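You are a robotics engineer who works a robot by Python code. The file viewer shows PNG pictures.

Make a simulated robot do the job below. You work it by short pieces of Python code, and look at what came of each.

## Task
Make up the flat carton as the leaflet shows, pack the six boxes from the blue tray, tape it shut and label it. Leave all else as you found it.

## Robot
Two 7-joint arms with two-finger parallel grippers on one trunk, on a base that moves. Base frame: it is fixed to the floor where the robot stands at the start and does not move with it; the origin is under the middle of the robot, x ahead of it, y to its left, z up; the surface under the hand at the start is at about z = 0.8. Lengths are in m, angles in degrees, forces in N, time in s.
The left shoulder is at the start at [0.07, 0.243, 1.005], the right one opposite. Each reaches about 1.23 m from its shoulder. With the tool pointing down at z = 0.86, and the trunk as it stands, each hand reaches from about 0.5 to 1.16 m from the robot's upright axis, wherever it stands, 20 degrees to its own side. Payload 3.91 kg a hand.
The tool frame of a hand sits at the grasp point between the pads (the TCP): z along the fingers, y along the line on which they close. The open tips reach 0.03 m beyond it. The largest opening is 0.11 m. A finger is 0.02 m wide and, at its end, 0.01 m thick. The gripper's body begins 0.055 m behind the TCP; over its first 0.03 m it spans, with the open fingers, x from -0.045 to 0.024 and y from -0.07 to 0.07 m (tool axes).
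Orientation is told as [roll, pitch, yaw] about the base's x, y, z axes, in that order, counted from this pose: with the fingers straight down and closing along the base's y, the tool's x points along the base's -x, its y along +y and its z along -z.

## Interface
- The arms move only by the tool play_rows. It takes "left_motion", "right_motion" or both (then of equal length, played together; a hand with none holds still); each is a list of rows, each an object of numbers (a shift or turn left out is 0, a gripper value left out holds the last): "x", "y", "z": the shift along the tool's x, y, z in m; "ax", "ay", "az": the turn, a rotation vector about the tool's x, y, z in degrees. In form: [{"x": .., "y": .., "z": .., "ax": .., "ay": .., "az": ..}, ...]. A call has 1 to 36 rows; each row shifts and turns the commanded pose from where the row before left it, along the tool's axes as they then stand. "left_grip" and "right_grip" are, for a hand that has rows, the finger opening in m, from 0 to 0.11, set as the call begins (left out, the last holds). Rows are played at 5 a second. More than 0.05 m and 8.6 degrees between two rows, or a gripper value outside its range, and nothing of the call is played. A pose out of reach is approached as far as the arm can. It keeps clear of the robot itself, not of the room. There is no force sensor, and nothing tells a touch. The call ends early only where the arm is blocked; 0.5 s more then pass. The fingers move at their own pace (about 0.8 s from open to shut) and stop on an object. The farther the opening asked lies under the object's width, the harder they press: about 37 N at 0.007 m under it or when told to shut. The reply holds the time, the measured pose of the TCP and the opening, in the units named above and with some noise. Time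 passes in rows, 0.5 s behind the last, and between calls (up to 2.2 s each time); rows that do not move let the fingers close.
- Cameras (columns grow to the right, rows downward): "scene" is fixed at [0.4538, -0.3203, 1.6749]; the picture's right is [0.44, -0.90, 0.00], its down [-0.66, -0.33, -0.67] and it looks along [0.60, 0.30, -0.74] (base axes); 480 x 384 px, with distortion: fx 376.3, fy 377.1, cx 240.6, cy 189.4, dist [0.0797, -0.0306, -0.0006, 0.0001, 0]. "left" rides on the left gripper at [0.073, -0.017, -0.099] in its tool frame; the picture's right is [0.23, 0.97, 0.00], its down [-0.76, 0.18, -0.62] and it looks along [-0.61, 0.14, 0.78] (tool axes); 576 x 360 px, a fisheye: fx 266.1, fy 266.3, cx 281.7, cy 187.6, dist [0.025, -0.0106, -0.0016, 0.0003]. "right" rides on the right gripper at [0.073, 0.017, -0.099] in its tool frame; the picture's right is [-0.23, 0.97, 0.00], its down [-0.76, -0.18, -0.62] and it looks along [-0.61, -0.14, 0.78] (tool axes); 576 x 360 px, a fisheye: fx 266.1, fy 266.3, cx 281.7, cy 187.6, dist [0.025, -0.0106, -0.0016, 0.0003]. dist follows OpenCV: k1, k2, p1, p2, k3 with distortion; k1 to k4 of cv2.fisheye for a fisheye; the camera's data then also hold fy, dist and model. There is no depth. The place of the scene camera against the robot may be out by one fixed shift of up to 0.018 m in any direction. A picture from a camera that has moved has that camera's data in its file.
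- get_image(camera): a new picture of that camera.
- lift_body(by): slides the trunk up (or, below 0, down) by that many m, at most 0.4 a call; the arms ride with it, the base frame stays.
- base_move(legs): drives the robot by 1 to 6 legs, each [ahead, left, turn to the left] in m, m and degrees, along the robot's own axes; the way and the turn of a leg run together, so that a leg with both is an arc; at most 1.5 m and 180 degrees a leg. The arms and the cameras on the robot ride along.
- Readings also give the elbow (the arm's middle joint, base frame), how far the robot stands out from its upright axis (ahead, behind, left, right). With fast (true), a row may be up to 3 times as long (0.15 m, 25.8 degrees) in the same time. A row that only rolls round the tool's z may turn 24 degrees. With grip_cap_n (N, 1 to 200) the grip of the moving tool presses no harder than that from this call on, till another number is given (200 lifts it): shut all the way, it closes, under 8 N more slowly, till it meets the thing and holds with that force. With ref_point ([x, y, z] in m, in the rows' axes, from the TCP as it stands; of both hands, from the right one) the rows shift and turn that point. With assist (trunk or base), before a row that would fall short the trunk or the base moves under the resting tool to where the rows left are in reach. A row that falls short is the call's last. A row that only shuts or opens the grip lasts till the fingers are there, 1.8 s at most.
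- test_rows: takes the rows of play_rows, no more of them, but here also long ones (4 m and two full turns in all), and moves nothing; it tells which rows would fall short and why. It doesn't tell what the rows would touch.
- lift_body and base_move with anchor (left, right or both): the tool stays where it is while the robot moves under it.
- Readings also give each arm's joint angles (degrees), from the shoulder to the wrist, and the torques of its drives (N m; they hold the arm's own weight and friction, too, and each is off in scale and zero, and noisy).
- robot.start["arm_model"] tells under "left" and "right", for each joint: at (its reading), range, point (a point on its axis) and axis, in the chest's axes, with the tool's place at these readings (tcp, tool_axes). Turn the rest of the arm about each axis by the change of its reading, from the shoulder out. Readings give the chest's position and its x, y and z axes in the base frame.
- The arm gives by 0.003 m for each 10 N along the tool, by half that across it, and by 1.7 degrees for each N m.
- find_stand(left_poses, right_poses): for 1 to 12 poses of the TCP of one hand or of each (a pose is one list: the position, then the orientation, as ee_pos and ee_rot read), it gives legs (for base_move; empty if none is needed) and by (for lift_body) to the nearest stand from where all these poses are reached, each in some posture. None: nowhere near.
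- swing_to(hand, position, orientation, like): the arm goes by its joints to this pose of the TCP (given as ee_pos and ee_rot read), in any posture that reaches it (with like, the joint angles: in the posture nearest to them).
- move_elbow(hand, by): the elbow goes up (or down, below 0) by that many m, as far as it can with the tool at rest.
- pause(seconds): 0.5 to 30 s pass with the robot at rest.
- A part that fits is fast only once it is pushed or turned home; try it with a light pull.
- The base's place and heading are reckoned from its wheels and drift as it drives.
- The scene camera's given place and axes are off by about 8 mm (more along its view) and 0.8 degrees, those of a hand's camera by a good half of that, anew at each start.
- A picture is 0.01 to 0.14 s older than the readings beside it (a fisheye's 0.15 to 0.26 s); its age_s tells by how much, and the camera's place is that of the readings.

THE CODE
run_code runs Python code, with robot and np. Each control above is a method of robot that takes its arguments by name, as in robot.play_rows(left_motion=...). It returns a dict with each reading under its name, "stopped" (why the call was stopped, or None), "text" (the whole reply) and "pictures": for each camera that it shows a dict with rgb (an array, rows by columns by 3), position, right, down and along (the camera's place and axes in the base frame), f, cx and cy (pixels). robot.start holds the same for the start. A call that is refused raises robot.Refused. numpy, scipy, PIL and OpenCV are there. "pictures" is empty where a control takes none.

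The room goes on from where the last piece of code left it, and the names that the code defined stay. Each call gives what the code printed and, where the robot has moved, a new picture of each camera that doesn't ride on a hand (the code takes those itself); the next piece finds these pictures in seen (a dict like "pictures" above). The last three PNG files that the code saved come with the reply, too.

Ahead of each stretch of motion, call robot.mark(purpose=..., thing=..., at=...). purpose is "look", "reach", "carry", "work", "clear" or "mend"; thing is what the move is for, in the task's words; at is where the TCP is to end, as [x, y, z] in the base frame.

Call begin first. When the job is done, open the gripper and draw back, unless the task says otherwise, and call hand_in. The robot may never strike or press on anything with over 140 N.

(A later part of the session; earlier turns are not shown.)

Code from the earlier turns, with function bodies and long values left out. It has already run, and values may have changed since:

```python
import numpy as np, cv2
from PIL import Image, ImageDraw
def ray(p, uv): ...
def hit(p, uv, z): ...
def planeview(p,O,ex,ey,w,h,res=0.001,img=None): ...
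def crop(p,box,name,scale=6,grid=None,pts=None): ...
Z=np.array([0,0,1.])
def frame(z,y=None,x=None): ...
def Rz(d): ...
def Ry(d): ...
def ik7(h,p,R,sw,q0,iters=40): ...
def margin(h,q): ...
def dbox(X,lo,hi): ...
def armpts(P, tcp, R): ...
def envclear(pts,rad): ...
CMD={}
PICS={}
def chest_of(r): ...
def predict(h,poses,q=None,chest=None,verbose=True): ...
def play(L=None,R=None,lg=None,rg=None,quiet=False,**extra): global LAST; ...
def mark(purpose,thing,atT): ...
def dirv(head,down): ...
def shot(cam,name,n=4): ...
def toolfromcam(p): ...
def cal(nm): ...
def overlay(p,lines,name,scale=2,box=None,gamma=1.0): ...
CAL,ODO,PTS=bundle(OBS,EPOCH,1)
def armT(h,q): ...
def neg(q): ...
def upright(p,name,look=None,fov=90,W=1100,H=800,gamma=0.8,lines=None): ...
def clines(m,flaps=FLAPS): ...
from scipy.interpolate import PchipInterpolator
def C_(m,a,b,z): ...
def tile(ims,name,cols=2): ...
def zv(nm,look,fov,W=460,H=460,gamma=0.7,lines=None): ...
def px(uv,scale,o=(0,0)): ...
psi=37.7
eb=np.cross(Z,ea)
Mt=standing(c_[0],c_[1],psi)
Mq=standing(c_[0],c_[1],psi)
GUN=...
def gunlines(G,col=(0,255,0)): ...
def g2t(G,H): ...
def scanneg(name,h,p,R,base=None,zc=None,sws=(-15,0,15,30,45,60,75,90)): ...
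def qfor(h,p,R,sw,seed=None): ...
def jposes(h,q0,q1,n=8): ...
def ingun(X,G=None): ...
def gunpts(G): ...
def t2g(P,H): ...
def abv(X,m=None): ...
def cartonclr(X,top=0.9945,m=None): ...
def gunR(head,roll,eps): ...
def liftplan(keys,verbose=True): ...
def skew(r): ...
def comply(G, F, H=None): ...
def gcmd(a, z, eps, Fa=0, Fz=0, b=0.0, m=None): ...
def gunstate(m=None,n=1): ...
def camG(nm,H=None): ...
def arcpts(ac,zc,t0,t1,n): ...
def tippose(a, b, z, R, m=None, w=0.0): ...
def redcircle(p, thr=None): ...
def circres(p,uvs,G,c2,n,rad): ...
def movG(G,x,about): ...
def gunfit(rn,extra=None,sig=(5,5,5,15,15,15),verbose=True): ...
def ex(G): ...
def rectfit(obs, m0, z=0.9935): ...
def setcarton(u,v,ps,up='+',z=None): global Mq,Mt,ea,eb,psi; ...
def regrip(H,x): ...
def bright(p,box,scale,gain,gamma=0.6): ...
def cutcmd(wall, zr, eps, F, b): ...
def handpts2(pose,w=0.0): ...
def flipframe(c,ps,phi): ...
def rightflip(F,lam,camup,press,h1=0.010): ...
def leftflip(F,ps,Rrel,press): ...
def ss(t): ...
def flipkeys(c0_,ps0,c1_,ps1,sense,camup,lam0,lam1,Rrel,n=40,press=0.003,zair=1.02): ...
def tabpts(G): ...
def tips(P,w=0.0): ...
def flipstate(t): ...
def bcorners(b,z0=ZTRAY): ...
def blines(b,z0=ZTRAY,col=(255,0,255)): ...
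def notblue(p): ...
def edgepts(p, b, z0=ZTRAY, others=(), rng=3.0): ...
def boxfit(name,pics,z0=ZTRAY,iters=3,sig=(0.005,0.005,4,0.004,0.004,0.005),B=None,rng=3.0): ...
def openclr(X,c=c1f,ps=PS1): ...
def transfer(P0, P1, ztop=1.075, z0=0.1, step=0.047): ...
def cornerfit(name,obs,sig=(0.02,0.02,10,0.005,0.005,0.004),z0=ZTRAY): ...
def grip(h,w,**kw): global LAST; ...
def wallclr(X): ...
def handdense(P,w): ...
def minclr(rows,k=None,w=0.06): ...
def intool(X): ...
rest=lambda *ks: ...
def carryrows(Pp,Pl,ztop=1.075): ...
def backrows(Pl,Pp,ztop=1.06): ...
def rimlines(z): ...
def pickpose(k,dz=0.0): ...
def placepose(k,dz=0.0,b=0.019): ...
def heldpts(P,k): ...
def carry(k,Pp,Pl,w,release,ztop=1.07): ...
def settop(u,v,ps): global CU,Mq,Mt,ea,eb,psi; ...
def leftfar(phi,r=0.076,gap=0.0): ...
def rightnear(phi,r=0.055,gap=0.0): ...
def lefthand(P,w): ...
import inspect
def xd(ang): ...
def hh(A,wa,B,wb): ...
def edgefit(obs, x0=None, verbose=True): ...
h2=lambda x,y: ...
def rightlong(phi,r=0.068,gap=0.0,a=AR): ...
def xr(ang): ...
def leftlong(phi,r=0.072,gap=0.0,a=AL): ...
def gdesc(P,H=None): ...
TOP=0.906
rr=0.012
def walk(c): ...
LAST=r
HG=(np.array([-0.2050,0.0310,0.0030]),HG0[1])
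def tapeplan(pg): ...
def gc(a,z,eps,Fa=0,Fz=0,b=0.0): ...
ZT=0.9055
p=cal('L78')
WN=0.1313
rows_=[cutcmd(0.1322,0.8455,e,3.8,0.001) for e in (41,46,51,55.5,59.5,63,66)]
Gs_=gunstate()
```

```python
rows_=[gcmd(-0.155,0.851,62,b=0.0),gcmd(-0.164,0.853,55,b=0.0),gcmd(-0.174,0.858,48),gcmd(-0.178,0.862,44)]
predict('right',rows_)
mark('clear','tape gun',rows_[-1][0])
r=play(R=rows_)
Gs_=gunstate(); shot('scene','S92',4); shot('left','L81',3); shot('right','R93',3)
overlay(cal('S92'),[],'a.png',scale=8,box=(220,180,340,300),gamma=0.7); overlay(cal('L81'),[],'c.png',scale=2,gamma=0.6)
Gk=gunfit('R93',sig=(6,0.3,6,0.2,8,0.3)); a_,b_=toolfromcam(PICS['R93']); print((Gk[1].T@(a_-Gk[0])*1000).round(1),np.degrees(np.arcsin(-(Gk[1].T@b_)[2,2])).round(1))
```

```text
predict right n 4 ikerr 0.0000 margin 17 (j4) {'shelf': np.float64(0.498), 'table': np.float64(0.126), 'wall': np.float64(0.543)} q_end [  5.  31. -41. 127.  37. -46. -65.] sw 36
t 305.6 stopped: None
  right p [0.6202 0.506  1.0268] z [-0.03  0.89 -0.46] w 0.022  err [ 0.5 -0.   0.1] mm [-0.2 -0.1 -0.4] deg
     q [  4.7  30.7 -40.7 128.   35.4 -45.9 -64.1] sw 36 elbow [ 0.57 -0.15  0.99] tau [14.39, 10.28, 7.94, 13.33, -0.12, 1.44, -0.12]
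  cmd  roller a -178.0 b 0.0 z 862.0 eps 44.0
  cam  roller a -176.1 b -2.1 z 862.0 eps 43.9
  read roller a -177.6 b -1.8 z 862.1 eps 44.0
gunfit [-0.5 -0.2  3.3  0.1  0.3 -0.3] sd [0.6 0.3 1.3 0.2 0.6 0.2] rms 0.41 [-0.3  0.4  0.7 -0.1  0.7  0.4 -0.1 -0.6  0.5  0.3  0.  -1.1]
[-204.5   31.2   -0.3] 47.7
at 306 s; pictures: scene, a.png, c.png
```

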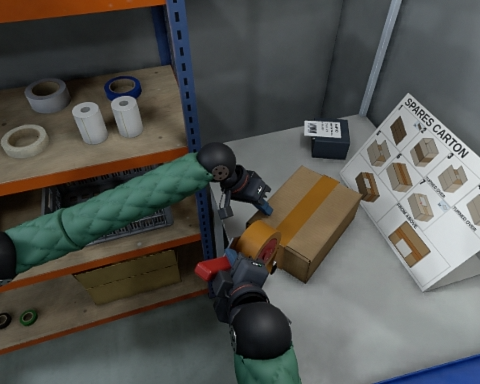

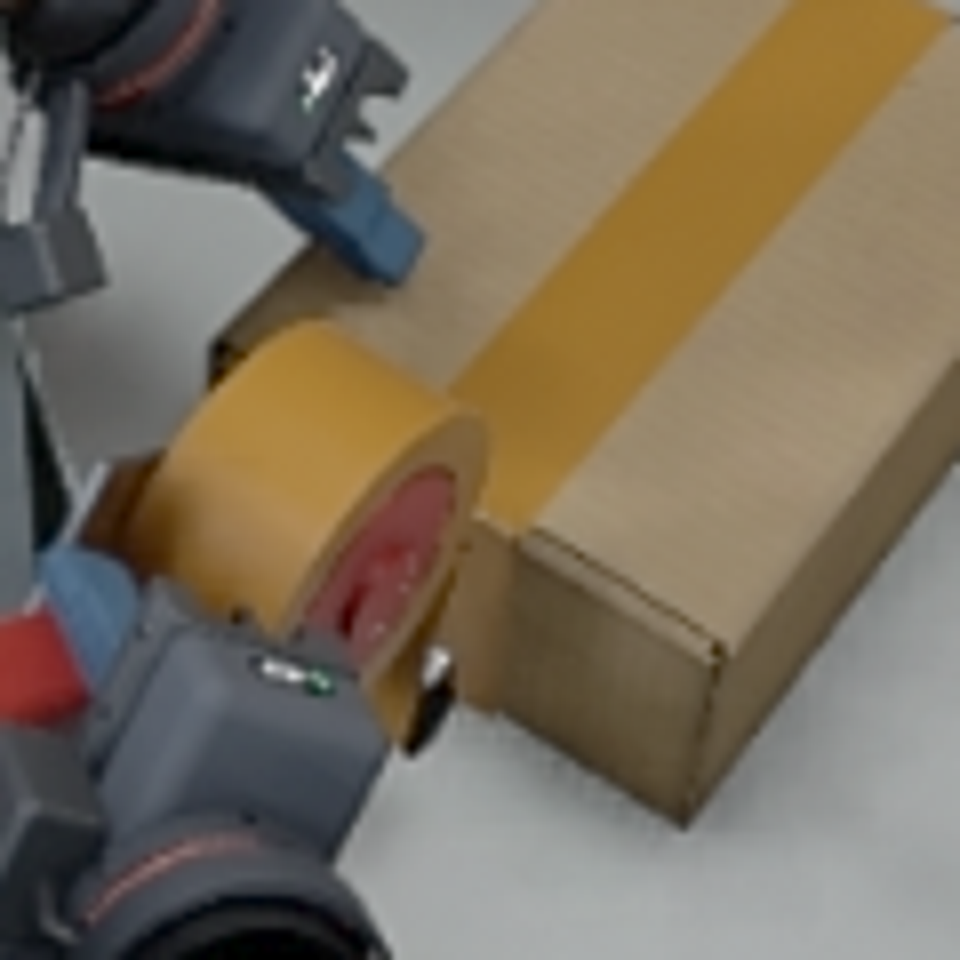

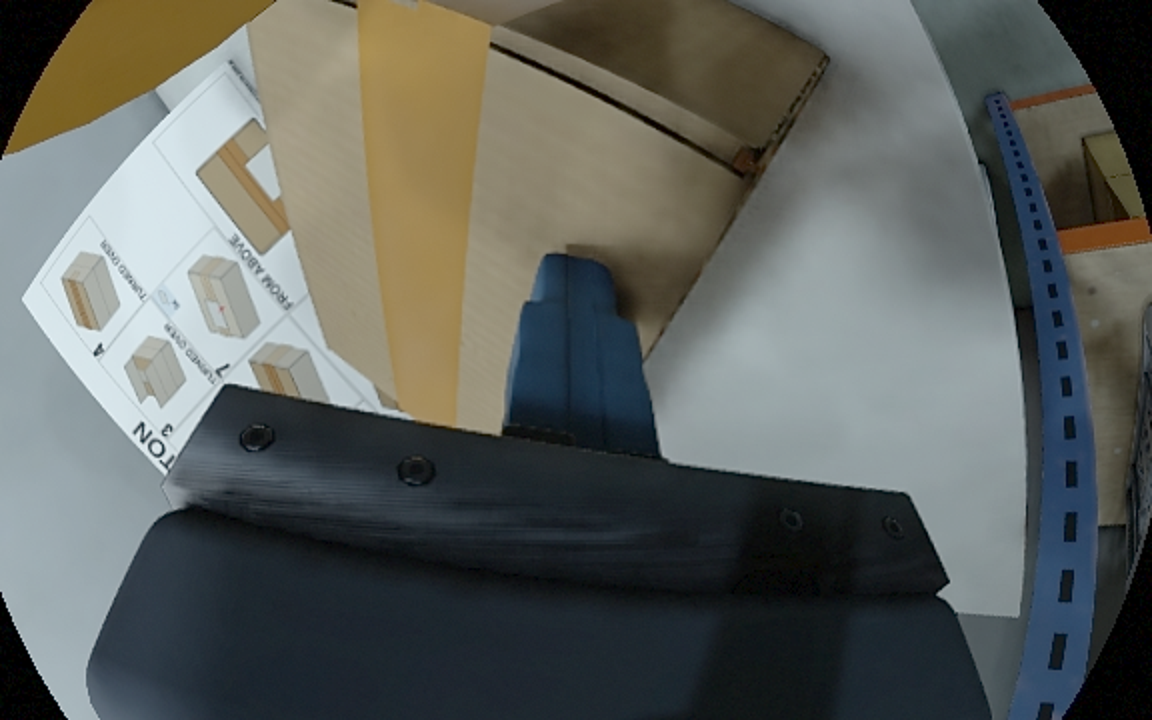

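```python
sp=[([C_(Mt,-0.1313,-0.024,0.843),C_(Mt,-0.177,-0.026,0.850),C_(Mt,-0.177,0.022,0.850),C_(Mt,-0.1313,0.024,0.843),C_(Mt,-0.1313,-0.024,0.843)],(255,0,255))]
tile([overlay(cal('S92'),sp,None,scale=14,box=(260,240,295,285),gamma=0.7),overlay(cal('S92'),[],None,scale=14,box=(260,240,295,285),gamma=0.7)],'a.png')
```

```text
at 306 s; pictures: a.png
```

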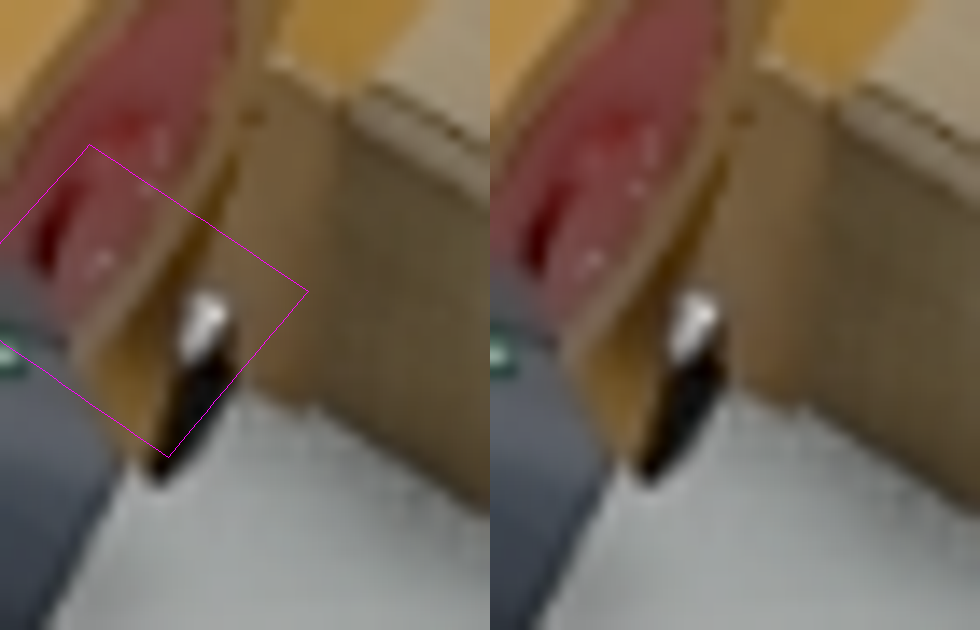

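```python
crop(cal('L66'),(440,10,576,150),'a.png',scale=8,grid=10)
crop(cal('S92'),(295,110,360,170),'b.png',scale=16,grid=5)
ims=[zv(n,np.array([1.05,1.0,0.87]),40,W=520,H=420,gamma=0.8) for n in ('L71','R81','R82','R83','L70','R51')]
tile(ims,'c.png',cols=3)
```

```text
at 306 s; pictures: a.png, b.png, c.png
```

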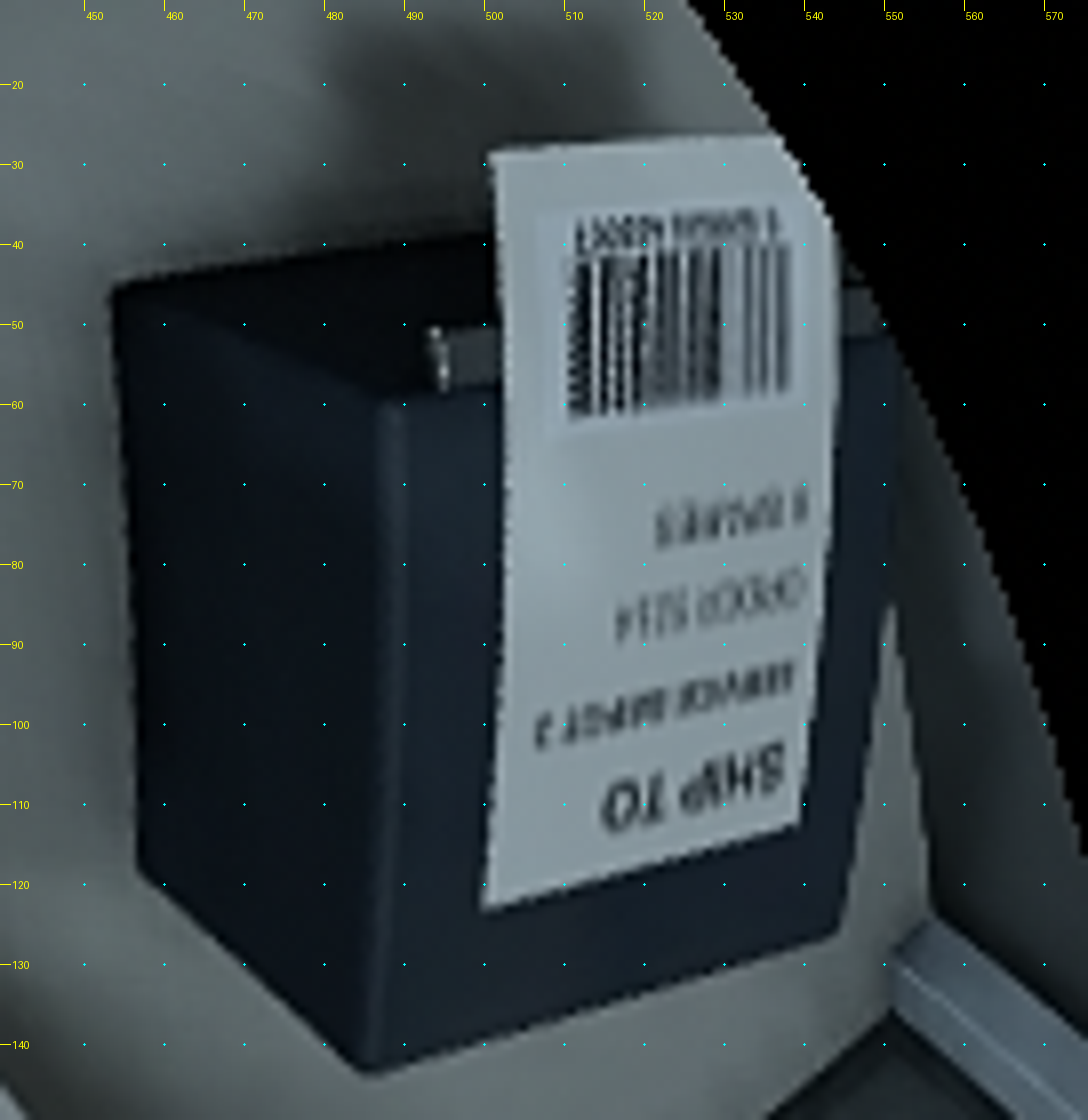

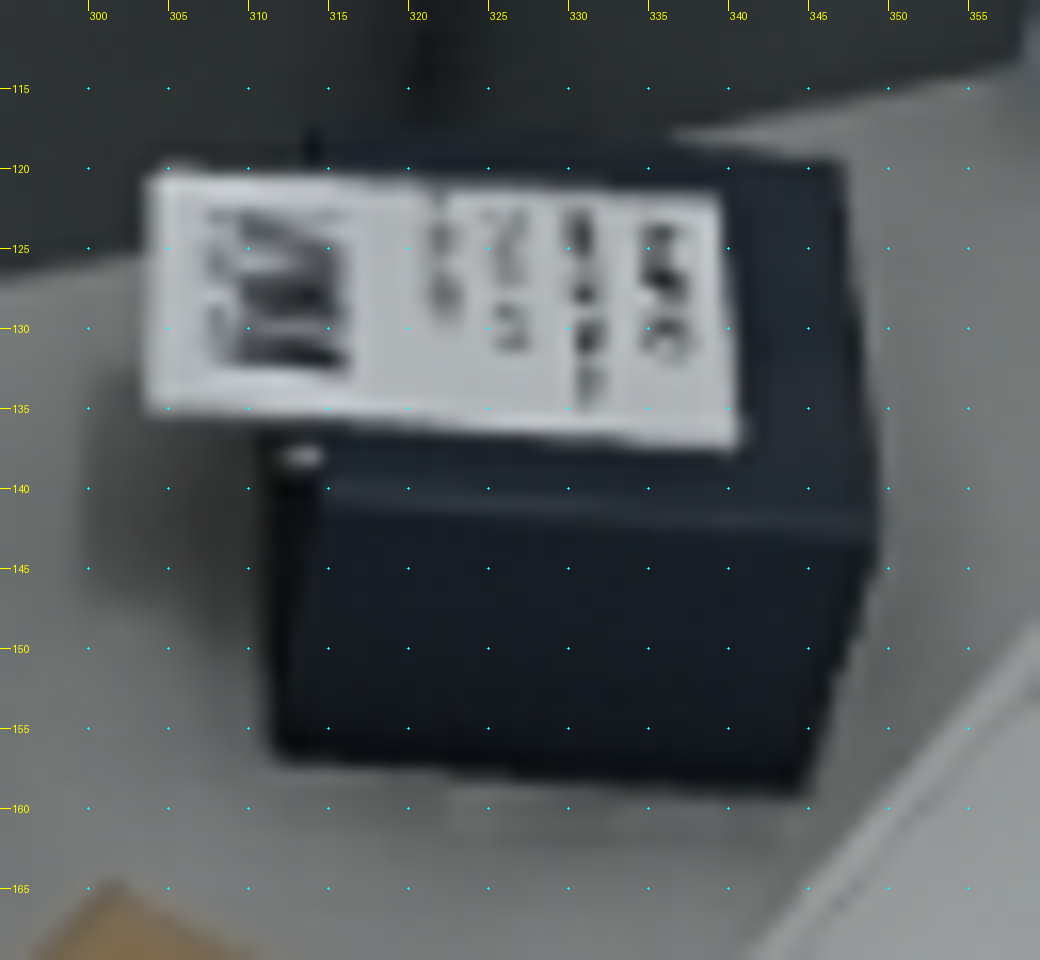

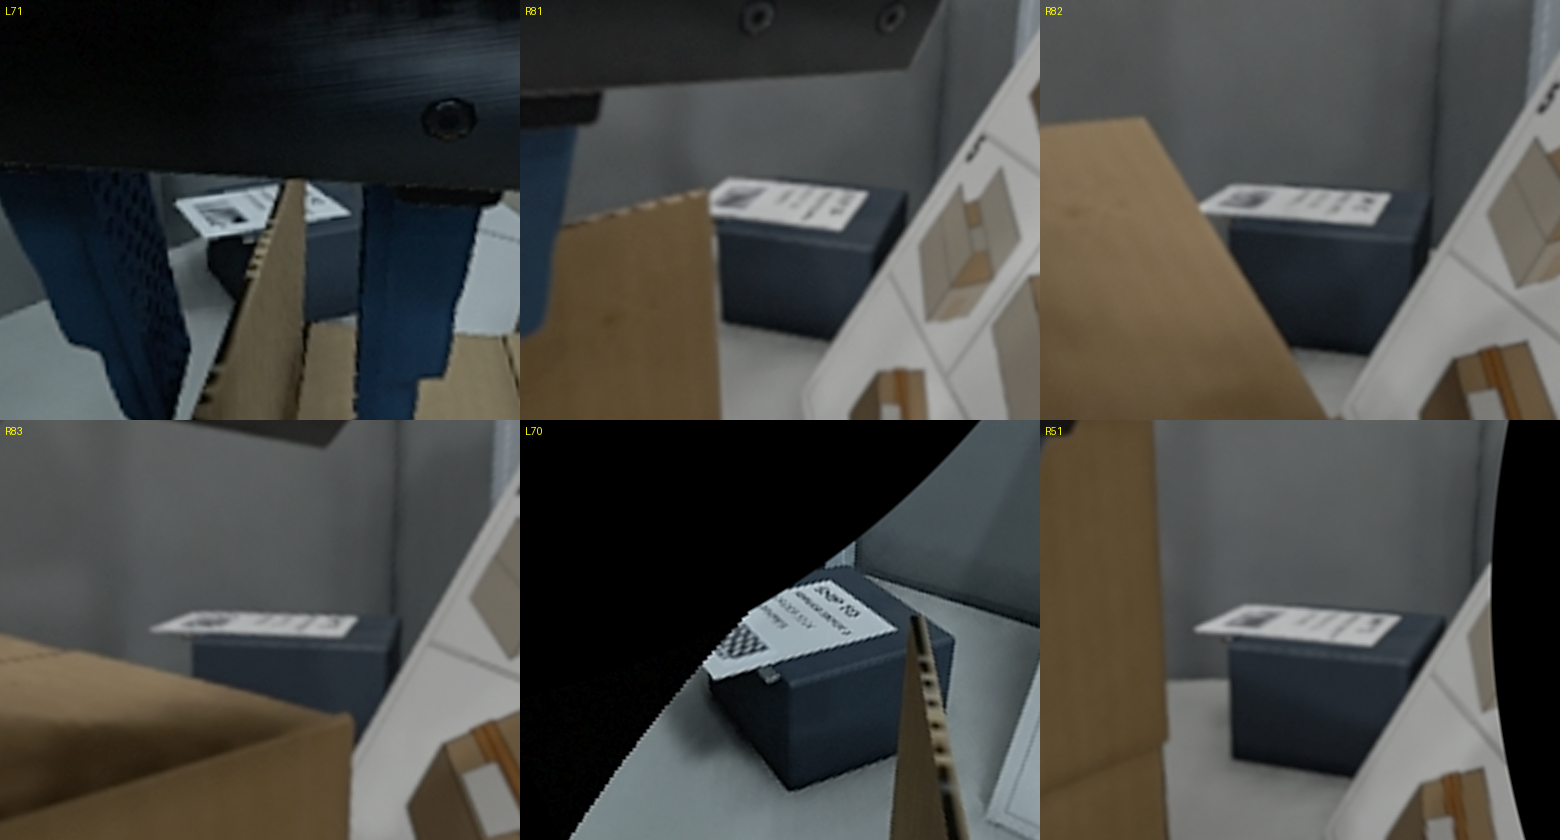

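```python
Q={n:upright(cal(n),None,look=np.array([1.05,1.0,0.87]),fov=40,W=520,H=420,gamma=0.8) for n in ('L71','R81','R82','R83','L70','R51')}
Q['L66']=cal('L66'); Q['S92']=cal('S92')
OB={'FR':{'L66':(500.3,28.3),'S92':(303.5,135.4),'R83':(150,210),'R51':(155,209),'L71':(208,237),'R82':(160,212),'L70':(190,261)},
'BR':{'L66':(499.6,123.3),'S92':(340.7,137.7),'R83':(346,217),'R51':(333,224),'L71':(351,213),'R81':(320,230),'R82':(336,223),'L70':(377,210)},
'BL':{'L66':(539.4,112.4),'S92':(339.5,121.5),'R83':(358,197),'R51':(360,196),'R81':(347,191),'R82':(351,193),'L70':(311,160)},
'FL':{'S92':(303.5,120.2),'R83':(195,193),'R51':(207,185),'L71':(176,200),'R81':(208,177),'R82':(190,184)},
'pbFR':{'L66':(453,45.3),'S92':(311.3,157.2),'R81':(202,320),'R51':(193,339),'L70':(191,292)},
'pbBR':{'L66':(456.5,118.5),'S92':(344.8,159.3)},
'ptBR':{'L66':(485.5,144),'S92':(349.5,142),'R81':(355,248),'R51':(375,243)},
'ptFR':{'L66':(487,59),'S92':(312.5,139.8),'R51':(190,222),'L70':(269,262)},
'bar':{'L66':(493,50.5),'S92':(311.5,138.2),'R51':(182,218),'L70':(236,253)}}
def triw(d):
    A_m=np.zeros((3,3)); b_m=np.zeros(3); rs_=[]
    for n,uv in d.items():
        c=np.array(Q[n]['position']); v=ray(Q[n],uv); w=1/np.linalg.norm(c-[1.05,1,0.87])**2; M_=np.eye(3)-np.outer(v,v); A_m+=w*M_; b_m+=w*M_@c; rs_.append((M_,c))
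    X=np.linalg.solve(A_m,b_m); return X,[round(float(np.linalg.norm(M_@(X-c))*1000),1) for M_,c in rs_]
LB={}
for k,d in OB.items(): LB[k],e_r=triw(d); print(k,LB[k].round(4),e_r)
for a_k,b_k in (('FR','BR'),('FL','BL'),('FR','FL'),('BR','BL'),('pbFR','pbBR'),('ptFR','ptBR')):
    v=LB[b_k]-LB[a_k]; print(a_k,b_k,np.linalg.norm(v).round(4),np.degrees(np.arctan2(v[1],v[0])).round(1))
```

```text
FR [0.9844 0.9879 0.8727] [1.4, 1.1, 1.0, 1.5, 2.5, 2.9, 2.4]
BR [1.088  0.9437 0.8748] [0.4, 2.2, 1.4, 1.6, 1.9, 2.1, 1.6, 0.3]
BL [1.1147 1.0132 0.8763] [0.4, 3.9, 1.4, 1.2, 2.9, 2.3, 1.2]
FL [1.0113 1.0544 0.8754] [2.1, 2.1, 2.9, 1.9, 2.4, 4.3]
pbFR [1.0046 0.9732 0.8082] [19.5, 19.0, 11.6, 13.3, 44.1]
pbBR [1.1061 0.9158 0.7991] [0.2, 2.3]
ptBR [1.1066 0.9173 0.8728] [1.3, 1.5, 2.5, 1.5]
ptFR [1.0063 0.9559 0.8728] [2.2, 5.0, 2.7, 0.9]
bar [1.0013 0.9698 0.8727] [3.2, 2.3, 1.7, 4.3]
FR BR 0.1127 -23.1
FL BL 0.1114 -21.7
FR FL 0.0718 68.0
BR BL 0.0745 69.0
pbFR pbBR 0.1169 -29.5
ptFR ptBR 0.1075 -21.1
at 306 s; pictures: none, as the robot has not moved
```

```python
a0=PTS['lfBL']; e1_=PTS['lfBR']-a0; e2_=PTS['lfTL']-a0; l1=np.linalg.norm(e1_); l2=np.linalg.norm(e2_); e1_/=l1; e2_/=l2; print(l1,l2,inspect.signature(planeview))
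def leafview(nm,x0,x1,y0,y1,res=0.0002,g=0.8):
    im=planeview(cal(nm),a0+e1_*x0+e2_*y1,e1_,-e2_,x1-x0,y1-y0,res); return Image.fromarray(np.clip((im/255.)**g*255,0,255).astype(np.uint8))
leafview('L74',0.16,0.40,-0.01,0.20).save('a.png')
tile([leafview('R81',0.0,0.42,-0.01,0.31,0.0005),leafview('L78',0.0,0.42,-0.01,0.31,0.0005),leafview('S92',0.0,0.42,-0.01,0.31,0.0005),leafview('R82',0.0,0.42,-0.01,0.31,0.0005)],'b.png')
```

```text
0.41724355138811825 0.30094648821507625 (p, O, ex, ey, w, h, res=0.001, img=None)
at 306 s; pictures: a.png, b.png
```

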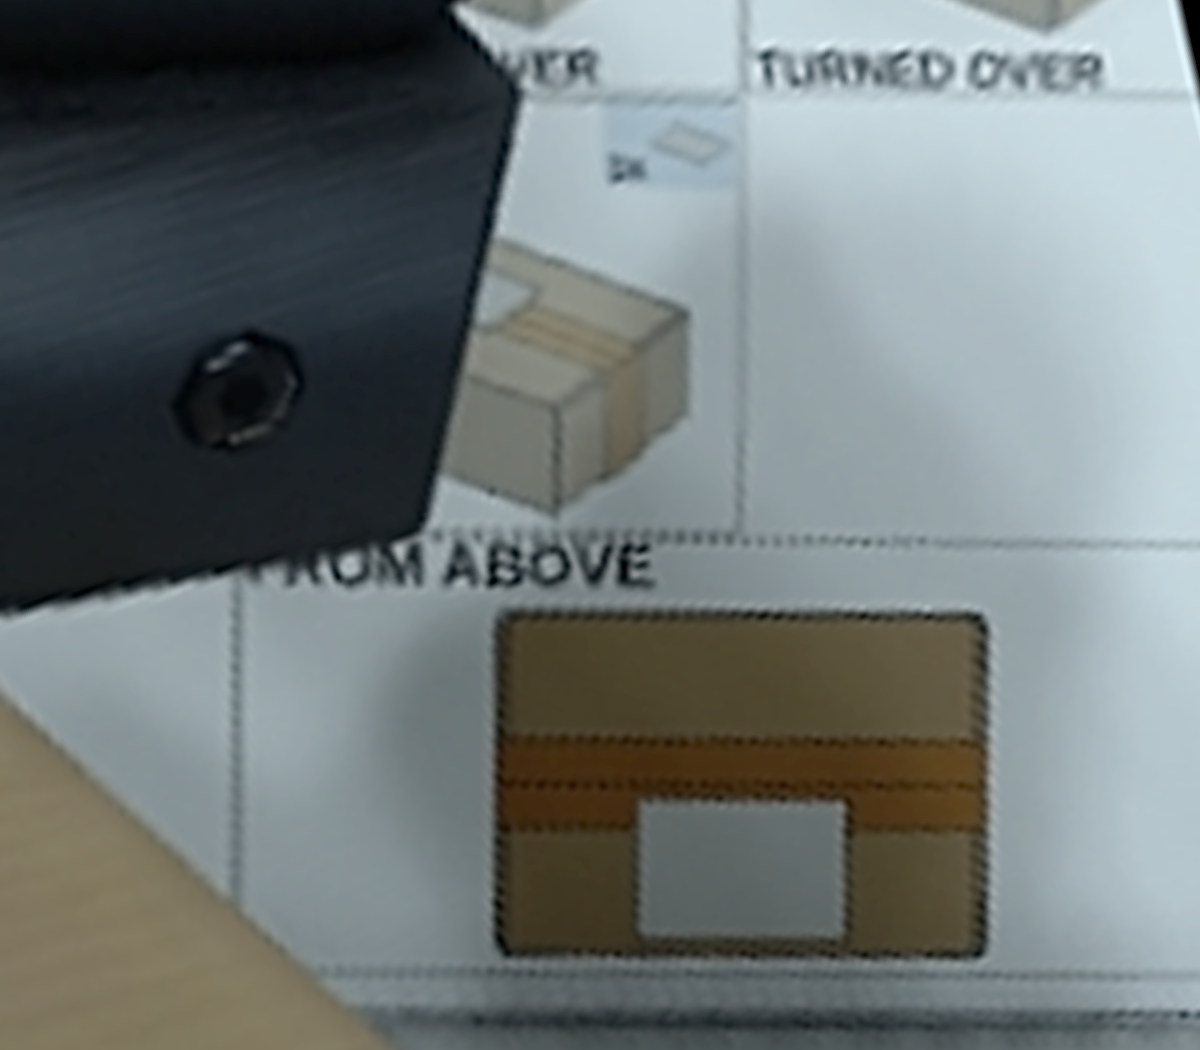

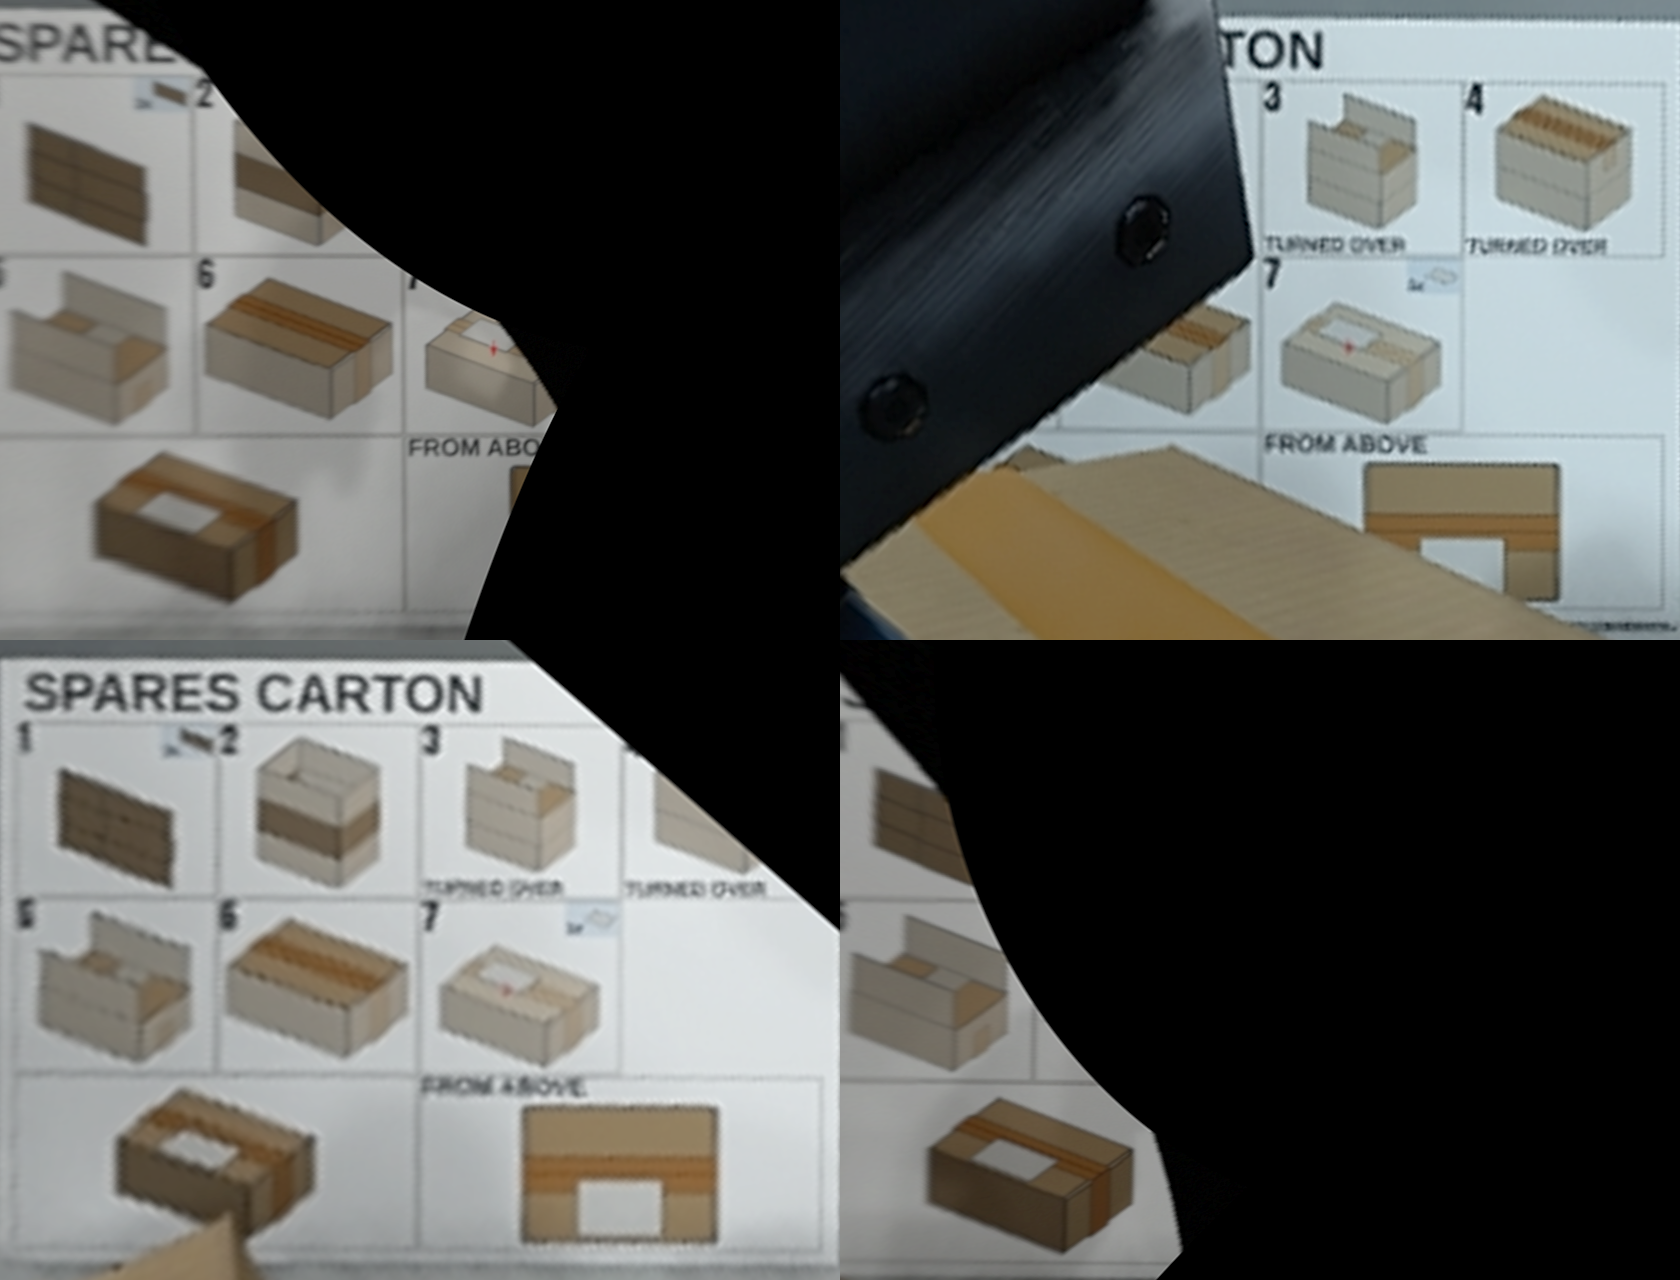

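```python
LH=-22.3; LL_,LW=0.112,0.074
LF=(np.array([0.9846,0.9872,0.874]),Rz(LH))     # label frame: origin free right corner, x along, y across, z up
def lablines(F_,col=(255,0,255)): return [(np.array([[0,0,0],[LL_,0,0],[LL_,LW,0],[0,LW,0],[0,0,0]])@F_[1].T+F_[0],col)]
def labgrip(d,side,hx=0.0125,wy=0.017):
    z=dirv(d,0); x=np.cross(Z,z)*side; return np.array([hx,wy,0])-0.03*z,frame(z,x=x)
def labplace(tilt,lift=0.0,da=0.0,db=0.0):
    R=Rz(psi)@Ry(tilt); far=C_(Mt,LL_/2+da,-0.0453-LW/2+db,ZT+0.001+lift); return far-R[:,0]*LL_,R
def scanL(name,P):
    s='%-10s'%name
    for sw in (-30,-15,0,15,30,45):
        q,e=ik7('left',*(lambda c,C:(C.T@(P[0]-c),C.T@P[1]))(*chest_of(LAST)),sw,np.array(LAST['left_joint angles']))
        q=neg(q); p_,R_,Pj=armT('left',q); cl_=envclear(*armpts(Pj,p_,R_)); m_=margin('left',q)
        s+='\n    sw %d e %.4f q %s m %d shelf %.3f table %.3f elbow %s'%(sw,e,q.round(0),m_.min(),cl_['shelf'],cl_['table'],Pj[3].round(2))
    print(s)
for d in (38,):
  for side in (1,-1):
    H=labgrip(d,side); scanL('pick %d %d'%(d,side),g2t(LF,H)); scanL('place',g2t(labplace(8),H))
```

```text
pick 38 1 
    sw -30 e 0.0000 q [ 45.  -3.  32.  24. 102. -36. 136.] m 19 shelf 0.044 table 0.024 elbow [0.46 0.65 1.11]
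    sw -15 e 0.0001 q [ 44.  -1.  17.  24. 118. -33. 134.] m 22 shelf 0.040 table 0.024 elbow [0.44 0.66 1.1 ]
    sw 0 e 0.0003 q [ 43.   2.   3.  24. 136. -30. 130.] m 22 shelf 0.035 table 0.024 elbow [0.43 0.67 1.1 ]
    sw 15 e 0.0002 q [ 43.   5. -12.  24. 155. -28. 125.] m 9 shelf 0.031 table 0.024 elbow [0.42 0.69 1.1 ]
    sw 30 e 0.0003 q [ 44.   8. -27.  24. 176. -27. 118.] m -11 shelf 0.027 table 0.024 elbow [0.41 0.71 1.11]
    sw 45 e 0.0002 q [  46.   11.  -42.   24. -163.  -28.  111.] m 0 shelf 0.023 table 0.024 elbow [0.41 0.72 1.12]
place     
    sw -30 e 0.0003 q [   7.  -26.  -12.   74. -107.  -59.   -7.] m -3 shelf 0.458 table 0.094 elbow [0.32 0.28 0.99]
    sw -15 e 0.0000 q [ 10. -18. -23.  74. -95. -68.  -9.] m 4 shelf 0.444 table 0.094 elbow [0.31 0.35 0.97]
    sw 0 e 0.0002 q [ 14. -10. -34.  74. -83. -77.  -9.] m 12 shelf 0.430 table 0.092 elbow [0.31 0.43 0.96]
    sw 15 e 0.0000 q [ 20.  -4. -46.  74. -72. -87.  -7.] m 19 shelf 0.366 table 0.094 elbow [0.32 0.5  0.97]
    sw 30 e 0.0002 q [ 27.   2. -58.  74. -60. -95.  -3.] m 19 shelf 0.298 table 0.094 elbow [0.34 0.57 0.99]
    sw 45 e 0.0000 q [  35.    5.  -71.   74.  -47. -103.    3.] m 12 shelf 0.241 table 0.094 elbow [0.37 0.62 1.03]
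pick 38 -1
    sw -30 e 0.0000 q [ 45.  -3.  32.  24. 102. -36. -44.] m 19 shelf 0.044 table 0.024 elbow [0.46 0.65 1.11]
    sw -15 e 0.0000 q [ 44.  -0.  17.  24. 118. -33. -46.] m 21 shelf 0.040 table 0.024 elbow [0.44 0.66 1.1 ]
    sw 0 e 0.0002 q [ 43.   2.   3.  24. 136. -30. -50.] m 22 shelf 0.035 table 0.024 elbow [0.43 0.67 1.1 ]
    sw 15 e 0.0003 q [ 43.   5. -12.  24. 155. -28. -55.] m 8 shelf 0.031 table 0.024 elbow [0.42 0.69 1.1 ]
    sw 30 e 0.0000 q [ 45.   8. -27.  24. 176. -27. -62.] m -11 shelf 0.027 table 0.024 elbow [0.41 0.71 1.11]
    sw 45 e 0.0000 q [  46.   11.  -42.   24. -164.  -28.  -69.] m 0 shelf 0.023 table 0.024 elbow [0.41 0.72 1.12]
place     
    sw -30 e 0.0000 q [   7.  -26.  -12.   74. -107.  -59.  173.] m -3 shelf 0.458 table 0.094 elbow [0.32 0.28 0.99]
    sw -15 e 0.0000 q [ 10. -18. -23.  74. -95. -68. 171.] m 0 shelf 0.444 table 0.094 elbow [0.31 0.35 0.97]
    sw 0 e 0.0000 q [ 14. -10. -34.  74. -83. -78. 171.] m 0 shelf 0.429 table 0.092 elbow [0.31 0.43 0.96]
    sw 15 e 0.0000 q [ 20.  -4. -46.  74. -72. -87. 173.] m -1 shelf 0.366 table 0.094 elbow [0.32 0.5  0.97]
    sw 30 e 0.0000 q [ 27.   2. -58.  74. -60. -95. 177.] m -5 shelf 0.299 table 0.094 elbow [0.34 0.57 0.99]
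    sw 45 e 0.0003 q [  35.    5.  -71.   74.  -47. -103. -177.] m -5 shelf 0.241 table 0.094 elbow [0.37 0.62 1.03]
at 306 s; pictures: none, as the robot has not moved
```

```python
DG=42; HLb=labgrip(DG,-1,hx=0.0122,wy=0.014)
def ikL(P,sw,seed):
    c,C=chest_of(LAST); q,e=ik7('left',C.T@(P[0]-c),C.T@P[1],sw,np.array(seed,float)); return np.array(q),e
def printerclr(X): return dbox((X-LF[0])@LF[1],[0.022,-0.024,-0.075],[0.142,0.098,0.0]).min()
PLg=g2t(LF,HLb); PLpre2=(PLg[0]-PLg[1][:,2]*0.055+Z*0.004,PLg[1]); print(PLg)
def showL(P,q,w):
    p_,R_,Pj=armT('left',q); cl_=envclear(*armpts(Pj,p_,R_)); X=lefthand(P,w)
    print(P[0].round(3),P[1][:,2].round(2),np.round(q),'m %d shelf %.3f table %.3f carton %.3f printer %.3f low %.3f'%(margin('left',q).min(),cl_['shelf'],cl_['table'],cartonclr(X,TOP),printerclr(X),X[:,2].min()-0.8),Pj[3].round(2))
for sw in (-15,0,15,30):
    for P in (PLpre2,PLg,g2t(labplace(8),HLb)):
        q,e=ikL(P,sw,[40,3,0,35,-40,30,130] if P[0][1]>0.8 else [20,-4,-46,74,108,87,-7]); showL(P,q,0.02)
L0=CMD['left']; Lup=(L0[0]+Z*0.05+eb*0.02,L0[1]); qa=predict('left',[Lup])[-1]; qb,_=ikL(PLpre2,5,[40,3,0,35,-40,30,130])
for t in np.linspace(0,1,11):
    q=np.array(qa)*(1-t)+qb*t; showL(armT('left',q)[:2],q,0.02)
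```

```text
(array([0.97295583, 0.98541071, 0.874     ]), array([[ 0.33709526,  0.        ,  0.94147054],
       [-0.94147054,  0.        ,  0.33709526],
       [ 0.        , -1.        ,  0.        ]]))
[0.921 0.967 0.878] [0.94 0.34 0.  ] [ 31.  -4.  17.  48. -75.  26. 150.] m 19 shelf 0.044 table 0.028 carton 0.037 printer 0.044 low 0.021 [0.38 0.58 1.02]
[0.973 0.985 0.874] [0.94 0.34 0.  ] [ 42.  -2.  16.  28. -58.  28. 131.] m 21 shelf 0.055 table 0.024 carton 0.033 printer 0.003 low 0.017 [0.44 0.64 1.09]
[0.864 0.576 0.923] [ 0.21  0.97 -0.1 ] [ 12. -19. -23.  71.  84.  73.  -8.] m 3 shelf 0.444 table 0.093 carton 0.000 printer 0.374 low 0.071 [0.33 0.35 0.98]
[0.921 0.967 0.878] [0.94 0.34 0.  ] [ 30.   2.   3.  48. -55.  20. 143.] m 24 shelf 0.039 table 0.028 carton 0.037 printer 0.044 low 0.021 [0.35 0.62 1.02]
[0.973 0.985 0.874] [0.94 0.34 0.  ] [ 41.   2.   2.  28. -38.  25. 126.] m 24 shelf 0.049 table 0.024 carton 0.033 printer 0.003 low 0.017 [0.42 0.66 1.08]
[0.864 0.576 0.923] [ 0.21  0.97 -0.1 ] [ 16. -12. -35.  72.  96.  82.  -8.] m 11 shelf 0.430 table 0.093 carton 0.000 printer 0.374 low 0.071 [0.33 0.42 0.97]
[0.921 0.967 0.878] [0.94 0.34 0.  ] [ 31.   8. -11.  48. -27.  16. 128.] m 30 shelf 0.033 table 0.028 carton 0.037 printer 0.044 low 0.021 [0.33 0.66 1.02]
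[0.973 0.985 0.874] [0.94 0.34 0.  ] [ 41.   5. -13.  28. -16.  24. 117.] m 26 shelf 0.043 table 0.024 carton 0.033 printer 0.003 low 0.017 [0.41 0.68 1.09]
[0.864 0.576 0.923] [ 0.21  0.97 -0.1 ] [ 21.  -5. -46.  71. 108.  91.  -6.] m 17 shelf 0.372 table 0.093 carton 0.000 printer 0.374 low 0.071 [0.34 0.49 0.98]
[0.921 0.967 0.878] [0.94 0.34 0.  ] [ 32.  13. -25.  48.   9.  15. 105.] m 36 shelf 0.028 table 0.028 carton 0.037 printer 0.044 low 0.021 [0.31 0.7  1.04]
[0.973 0.985 0.874] [0.94 0.34 0.  ] [ 43.   8. -28.  28.   7.  23. 108.] m 26 shelf 0.038 table 0.024 carton 0.033 printer 0.003 low 0.017 [0.4  0.7  1.09]
[0.864 0.576 0.923] [ 0.21  0.97 -0.1 ] [ 28.  -0. -58.  72. 120.  99.  -2.] m 16 shelf 0.307 table 0.093 carton 0.000 printer 0.374 low 0.071 [0.36 0.56 1.  ]
predict left n 1 ikerr 0.0000 margin 37 (j6) {'shelf': np.float64(0.154), 'table': np.float64(0.279), 'wall': np.float64(0.349)} q_end [ 17.  22. -24. 105.  38. -78.  39.] sw 31
[0.737 0.717 0.977] [ 0.55 -0.13 -0.83] [ 17.  22. -24. 105.  38. -78.  39.] m 37 shelf 0.154 table 0.279 carton 0.036 printer 0.340 low 0.140 [0.16 0.7  0.99]
[0.776 0.781 0.971] [ 0.65  0.04 -0.76] [ 18.  21. -22. 100.  30. -68.  49.] m 43 shelf 0.122 table 0.258 carton 0.046 printer 0.269 low 0.134 [0.17 0.69 0.99]
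[0.805 0.842 0.968] [ 0.71  0.2  -0.67] [ 19.  19. -20.  94.  21. -58.  59.] m 41 shelf 0.093 table 0.237 carton 0.065 printer 0.209 low 0.131 [0.19 0.69 0.99]
[0.825 0.897 0.965] [ 0.75  0.35 -0.57] [ 21.  17. -17.  88.  13. -49.  69.] m 39 shelf 0.070 table 0.215 carton 0.077 printer 0.170 low 0.130 [0.21 0.68 0.99]
[0.841 0.943 0.963] [ 0.76  0.46 -0.46] [ 22.  15. -15.  82.   4. -39.  79.] m 37 shelf 0.052 table 0.192 carton 0.079 printer 0.147 low 0.129 [0.23 0.67 0.99]
[0.853 0.978 0.959] [ 0.77  0.53 -0.34] [ 23.  13. -13.  76.  -4. -29.  89.] m 36 shelf 0.041 table 0.169 carton 0.083 printer 0.139 low 0.120 [0.25 0.67 1.  ]
[0.864 1.001 0.952] [ 0.79  0.57 -0.24] [ 25.  11. -11.  71. -13. -20.  99.] m 34 shelf 0.029 table 0.144 carton 0.084 printer 0.133 low 0.105 [0.27 0.66 1.  ]
[0.877 1.011 0.941] [ 0.81  0.57 -0.14] [ 26.   9.  -8.  65. -21. -10. 109.] m 32 shelf 0.023 table 0.118 carton 0.081 printer 0.120 low 0.088 [0.29 0.65 1.  ]
[0.891 1.009 0.925] [ 0.85  0.52 -0.07] [ 27.   7.  -6.  59. -30.  -1. 119.] m 30 shelf 0.022 table 0.088 carton 0.071 printer 0.099 low 0.069 [0.31 0.65 1.01]
[0.906 0.994 0.904] [ 0.89  0.45 -0.02] [ 29.   6.  -4.  53. -38.   9. 129.] m 28 shelf 0.027 table 0.058 carton 0.057 printer 0.072 low 0.046 [0.33 0.64 1.01]
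[0.921 0.967 0.878] [ 0.94  0.34 -0.  ] [ 30.   4.  -2.  48. -47.  19. 139.] m 26 shelf 0.037 table 0.028 carton 0.037 printer 0.044 low 0.021 [0.35 0.63 1.02]
at 306 s; pictures: none, as the robot has not moved
```

```python
DG=46; HLb=labgrip(DG,-1,hx=0.0118,wy=0.014)
PLg=g2t(LF,HLb); PLpre2=(PLg[0]-PLg[1][:,2]*0.045+Z*0.003,PLg[1])
qg,_=ikL(PLg,15,[41,5,-13,28,-16,24,117]); showL(PLg,qg,0.02)
qb,_=ikL(PLpre2,15,[31,8,-11,48,-27,16,128]); showL(PLpre2,qb,0.02)
q0=np.array(LAST['left_joint angles']); qa=np.array(predict('left',[Lup])[-1])
def jp(keys,n):
    ts=np.r_[0,np.cumsum([np.linalg.norm((b-a)*[1.5,1.5,1,1.2,0.6,1,0.7]) for a,b in zip(keys[:-1],keys[1:])])]; f_=PchipInterpolator(ts/ts[-1],np.array(keys)); u_=np.linspace(0,1,n+1)[1:]
    u_=u_-0.55*np.sin(2*np.pi*u_)/(2*np.pi); return [f_(t) for t in u_]
qm=0.5*(qa+qb)+np.array([4,-3.5,0,0,0,-4,0])
Qs=jp([q0,qa,qm,qb],24); dP=CMD['left'][0]-armT('left',q0)[0]; dE=PLpre2[0]-armT('left',qb)[0]; print(dP,dE)
LL5=[(armT('left',q)[0]+dP*(1-t)**3+dE*t,armT('left',q)[1]) for q,t in zip(Qs,np.linspace(0,1,25)[1:])]
qp=predict('left',LL5)
for P,q,q2 in zip(LL5,qp,Qs): showL(P,np.array(q),0.02)
```

```text
[0.973 0.984 0.874] [0.92 0.4  0.  ] [ 40.   5. -13.  30.  -4.  21. 106.] m 27 shelf 0.056 table 0.024 carton 0.021 printer 0.003 low 0.017 [0.41 0.67 1.08]
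[0.932 0.966 0.877] [0.92 0.4  0.  ] [ 32.   7. -12.  46.  -8.  14. 109.] m 29 shelf 0.052 table 0.027 carton 0.022 printer 0.034 low 0.020 [0.34 0.65 1.03]
predict left n 1 ikerr 0.0000 margin 37 (j6) {'shelf': np.float64(0.154), 'table': np.float64(0.279), 'wall': np.float64(0.349)} q_end [ 17.  22. -24. 105.  38. -78.  39.] sw 31
[ 0.00127033  0.00232484 -0.01333025] [ 0.0001061  -0.0001269   0.00005761]
predict left n 24 ikerr 0.0002 margin 24 (j2) {'shelf': np.float64(0.045), 'table': np.float64(0.027), 'wall': np.float64(0.201)} q_end [ 34.  13. -30.  46.  38.  16.  80.] sw 34
[0.742 0.708 0.946] [ 0.55 -0.13 -0.82] [ 16.  22. -25. 103.  37. -74.  37.] m 40 shelf 0.162 table 0.251 carton 0.003 printer 0.337 low 0.108 [0.15 0.69 0.98]
[0.737 0.716 0.963] [ 0.54 -0.13 -0.83] [ 16.  22. -24. 104.  38. -76.  38.] m 38 shelf 0.155 table 0.267 carton 0.023 printer 0.338 low 0.126 [0.15 0.69 0.99]
[0.741 0.723 0.975] [ 0.55 -0.12 -0.82] [ 17.  22. -24. 104.  38. -77.  38.] m 38 shelf 0.149 table 0.276 carton 0.035 printer 0.332 low 0.138 [0.16 0.7  0.99]
[0.749 0.733 0.986] [ 0.57 -0.11 -0.81] [ 18.  22. -23. 104.  38. -76.  39.] m 38 shelf 0.142 table 0.282 carton 0.046 printer 0.323 low 0.148 [0.16 0.7  0.99]
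[0.761 0.744 0.996] [ 0.6  -0.09 -0.8 ] [ 19.  21. -22. 103.  37. -75.  41.] m 39 shelf 0.134 table 0.285 carton 0.056 printer 0.309 low 0.158 [0.17 0.7  0.99]
[0.778 0.759 1.004] [ 0.63 -0.06 -0.77] [ 19.  20. -21. 102.  35. -73.  43.] m 41 shelf 0.125 table 0.283 carton 0.064 printer 0.290 low 0.167 [0.19 0.69 0.99]
[0.8   0.778 1.01 ] [ 0.67 -0.01 -0.74] [ 21.  18. -19.  99.  33. -70.  45.] m 40 shelf 0.117 table 0.277 carton 0.070 printer 0.265 low 0.173 [0.21 0.69 0.99]
[0.827 0.799 1.012] [ 0.72  0.04 -0.69] [ 22.  15. -18.  96.  30. -66.  48.] m 38 shelf 0.110 table 0.266 carton 0.072 printer 0.235 low 0.175 [0.23 0.67 0.99]
[0.856 0.823 1.01 ] [ 0.76  0.1  -0.64] [ 23.  12. -16.  91.  26. -60.  51.] m 35 shelf 0.106 table 0.250 carton 0.071 printer 0.202 low 0.174 [0.25 0.66 0.99]
[0.884 0.846 1.004] [ 0.8   0.17 -0.58] [ 24.   9. -13.  86.  22. -54.  55.] m 32 shelf 0.103 table 0.231 carton 0.066 printer 0.168 low 0.168 [0.28 0.64 0.99]
[0.908 0.868 0.995] [ 0.83  0.24 -0.51] [ 25.   6. -11.  81.  19. -47.  58.] m 29 shelf 0.102 table 0.212 carton 0.064 printer 0.137 low 0.160 [0.3  0.63 0.99]
[0.925 0.888 0.984] [ 0.84  0.29 -0.45] [ 26.   4.  -8.  77.  16. -40.  60.] m 27 shelf 0.101 table 0.195 carton 0.074 printer 0.111 low 0.151 [0.32 0.61 1.  ]
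[0.934 0.908 0.974] [ 0.85  0.34 -0.39] [ 27.   3.  -6.  73.  15. -33.  62.] m 25 shelf 0.097 table 0.181 carton 0.069 printer 0.092 low 0.139 [0.33 0.61 1.  ]
[0.941 0.924 0.964] [ 0.86  0.38 -0.33] [ 28.   2.  -4.  69.  15. -27.  63.] m 24 shelf 0.093 table 0.166 carton 0.059 printer 0.074 low 0.124 [0.34 0.6  1.01]
[0.945 0.937 0.953] [ 0.87  0.41 -0.28] [ 29.   1.  -3.  65.  17. -21.  63.] m 24 shelf 0.089 table 0.151 carton 0.048 printer 0.059 low 0.110 [0.35 0.61 1.01]
[0.948 0.947 0.943] [ 0.88  0.42 -0.23] [ 29.   2.  -4.  62.  20. -15.  63.] m 25 shelf 0.085 table 0.136 carton 0.036 printer 0.048 low 0.097 [0.35 0.61 1.01]
[0.949 0.954 0.933] [ 0.88  0.43 -0.18] [30.  3. -6. 59. 25. -9. 63.] m 26 shelf 0.080 table 0.117 carton 0.025 printer 0.039 low 0.084 [0.35 0.63 1.02]
[0.948 0.959 0.923] [ 0.89  0.44 -0.14] [ 31.   5. -10.  56.  29.  -4.  65.] m 28 shelf 0.073 table 0.099 carton 0.015 printer 0.032 low 0.072 [0.34 0.64 1.02]
[0.946 0.962 0.913] [ 0.9   0.43 -0.1 ] [ 31.   8. -14.  54.  33.   1.  67.] m 30 shelf 0.066 table 0.083 carton 0.009 printer 0.028 low 0.060 [0.34 0.66 1.03]
[0.944 0.964 0.904] [ 0.9   0.43 -0.07] [ 32.   9. -19.  52.  35.   5.  70.] m 32 shelf 0.060 table 0.068 carton 0.011 printer 0.026 low 0.050 [0.33 0.67 1.03]
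[0.941 0.965 0.897] [ 0.9   0.42 -0.05] [ 33.  11. -23.  50.  37.   8.  73.] m 33 shelf 0.055 table 0.056 carton 0.014 printer 0.027 low 0.042 [0.33 0.68 1.04]
[0.938 0.965 0.89 ] [ 0.91  0.42 -0.03] [ 33.  12. -26.  49.  37.  11.  75.] m 34 shelf 0.051 table 0.045 carton 0.017 printer 0.029 low 0.034 [0.33 0.69 1.04]
[0.935 0.965 0.883] [ 0.91  0.41 -0.01] [ 34.  13. -28.  47.  38.  14.  78.] m 35 shelf 0.048 table 0.036 carton 0.020 printer 0.032 low 0.027 [0.33 0.7  1.04]
[0.932 0.966 0.877] [ 0.92  0.4  -0.  ] [ 34.  13. -30.  46.  38.  16.  80.] m 36 shelf 0.045 table 0.027 carton 0.022 printer 0.034 low 0.020 [0.32 0.7  1.05]
at 306 s; pictures: none, as the robot has not moved
```

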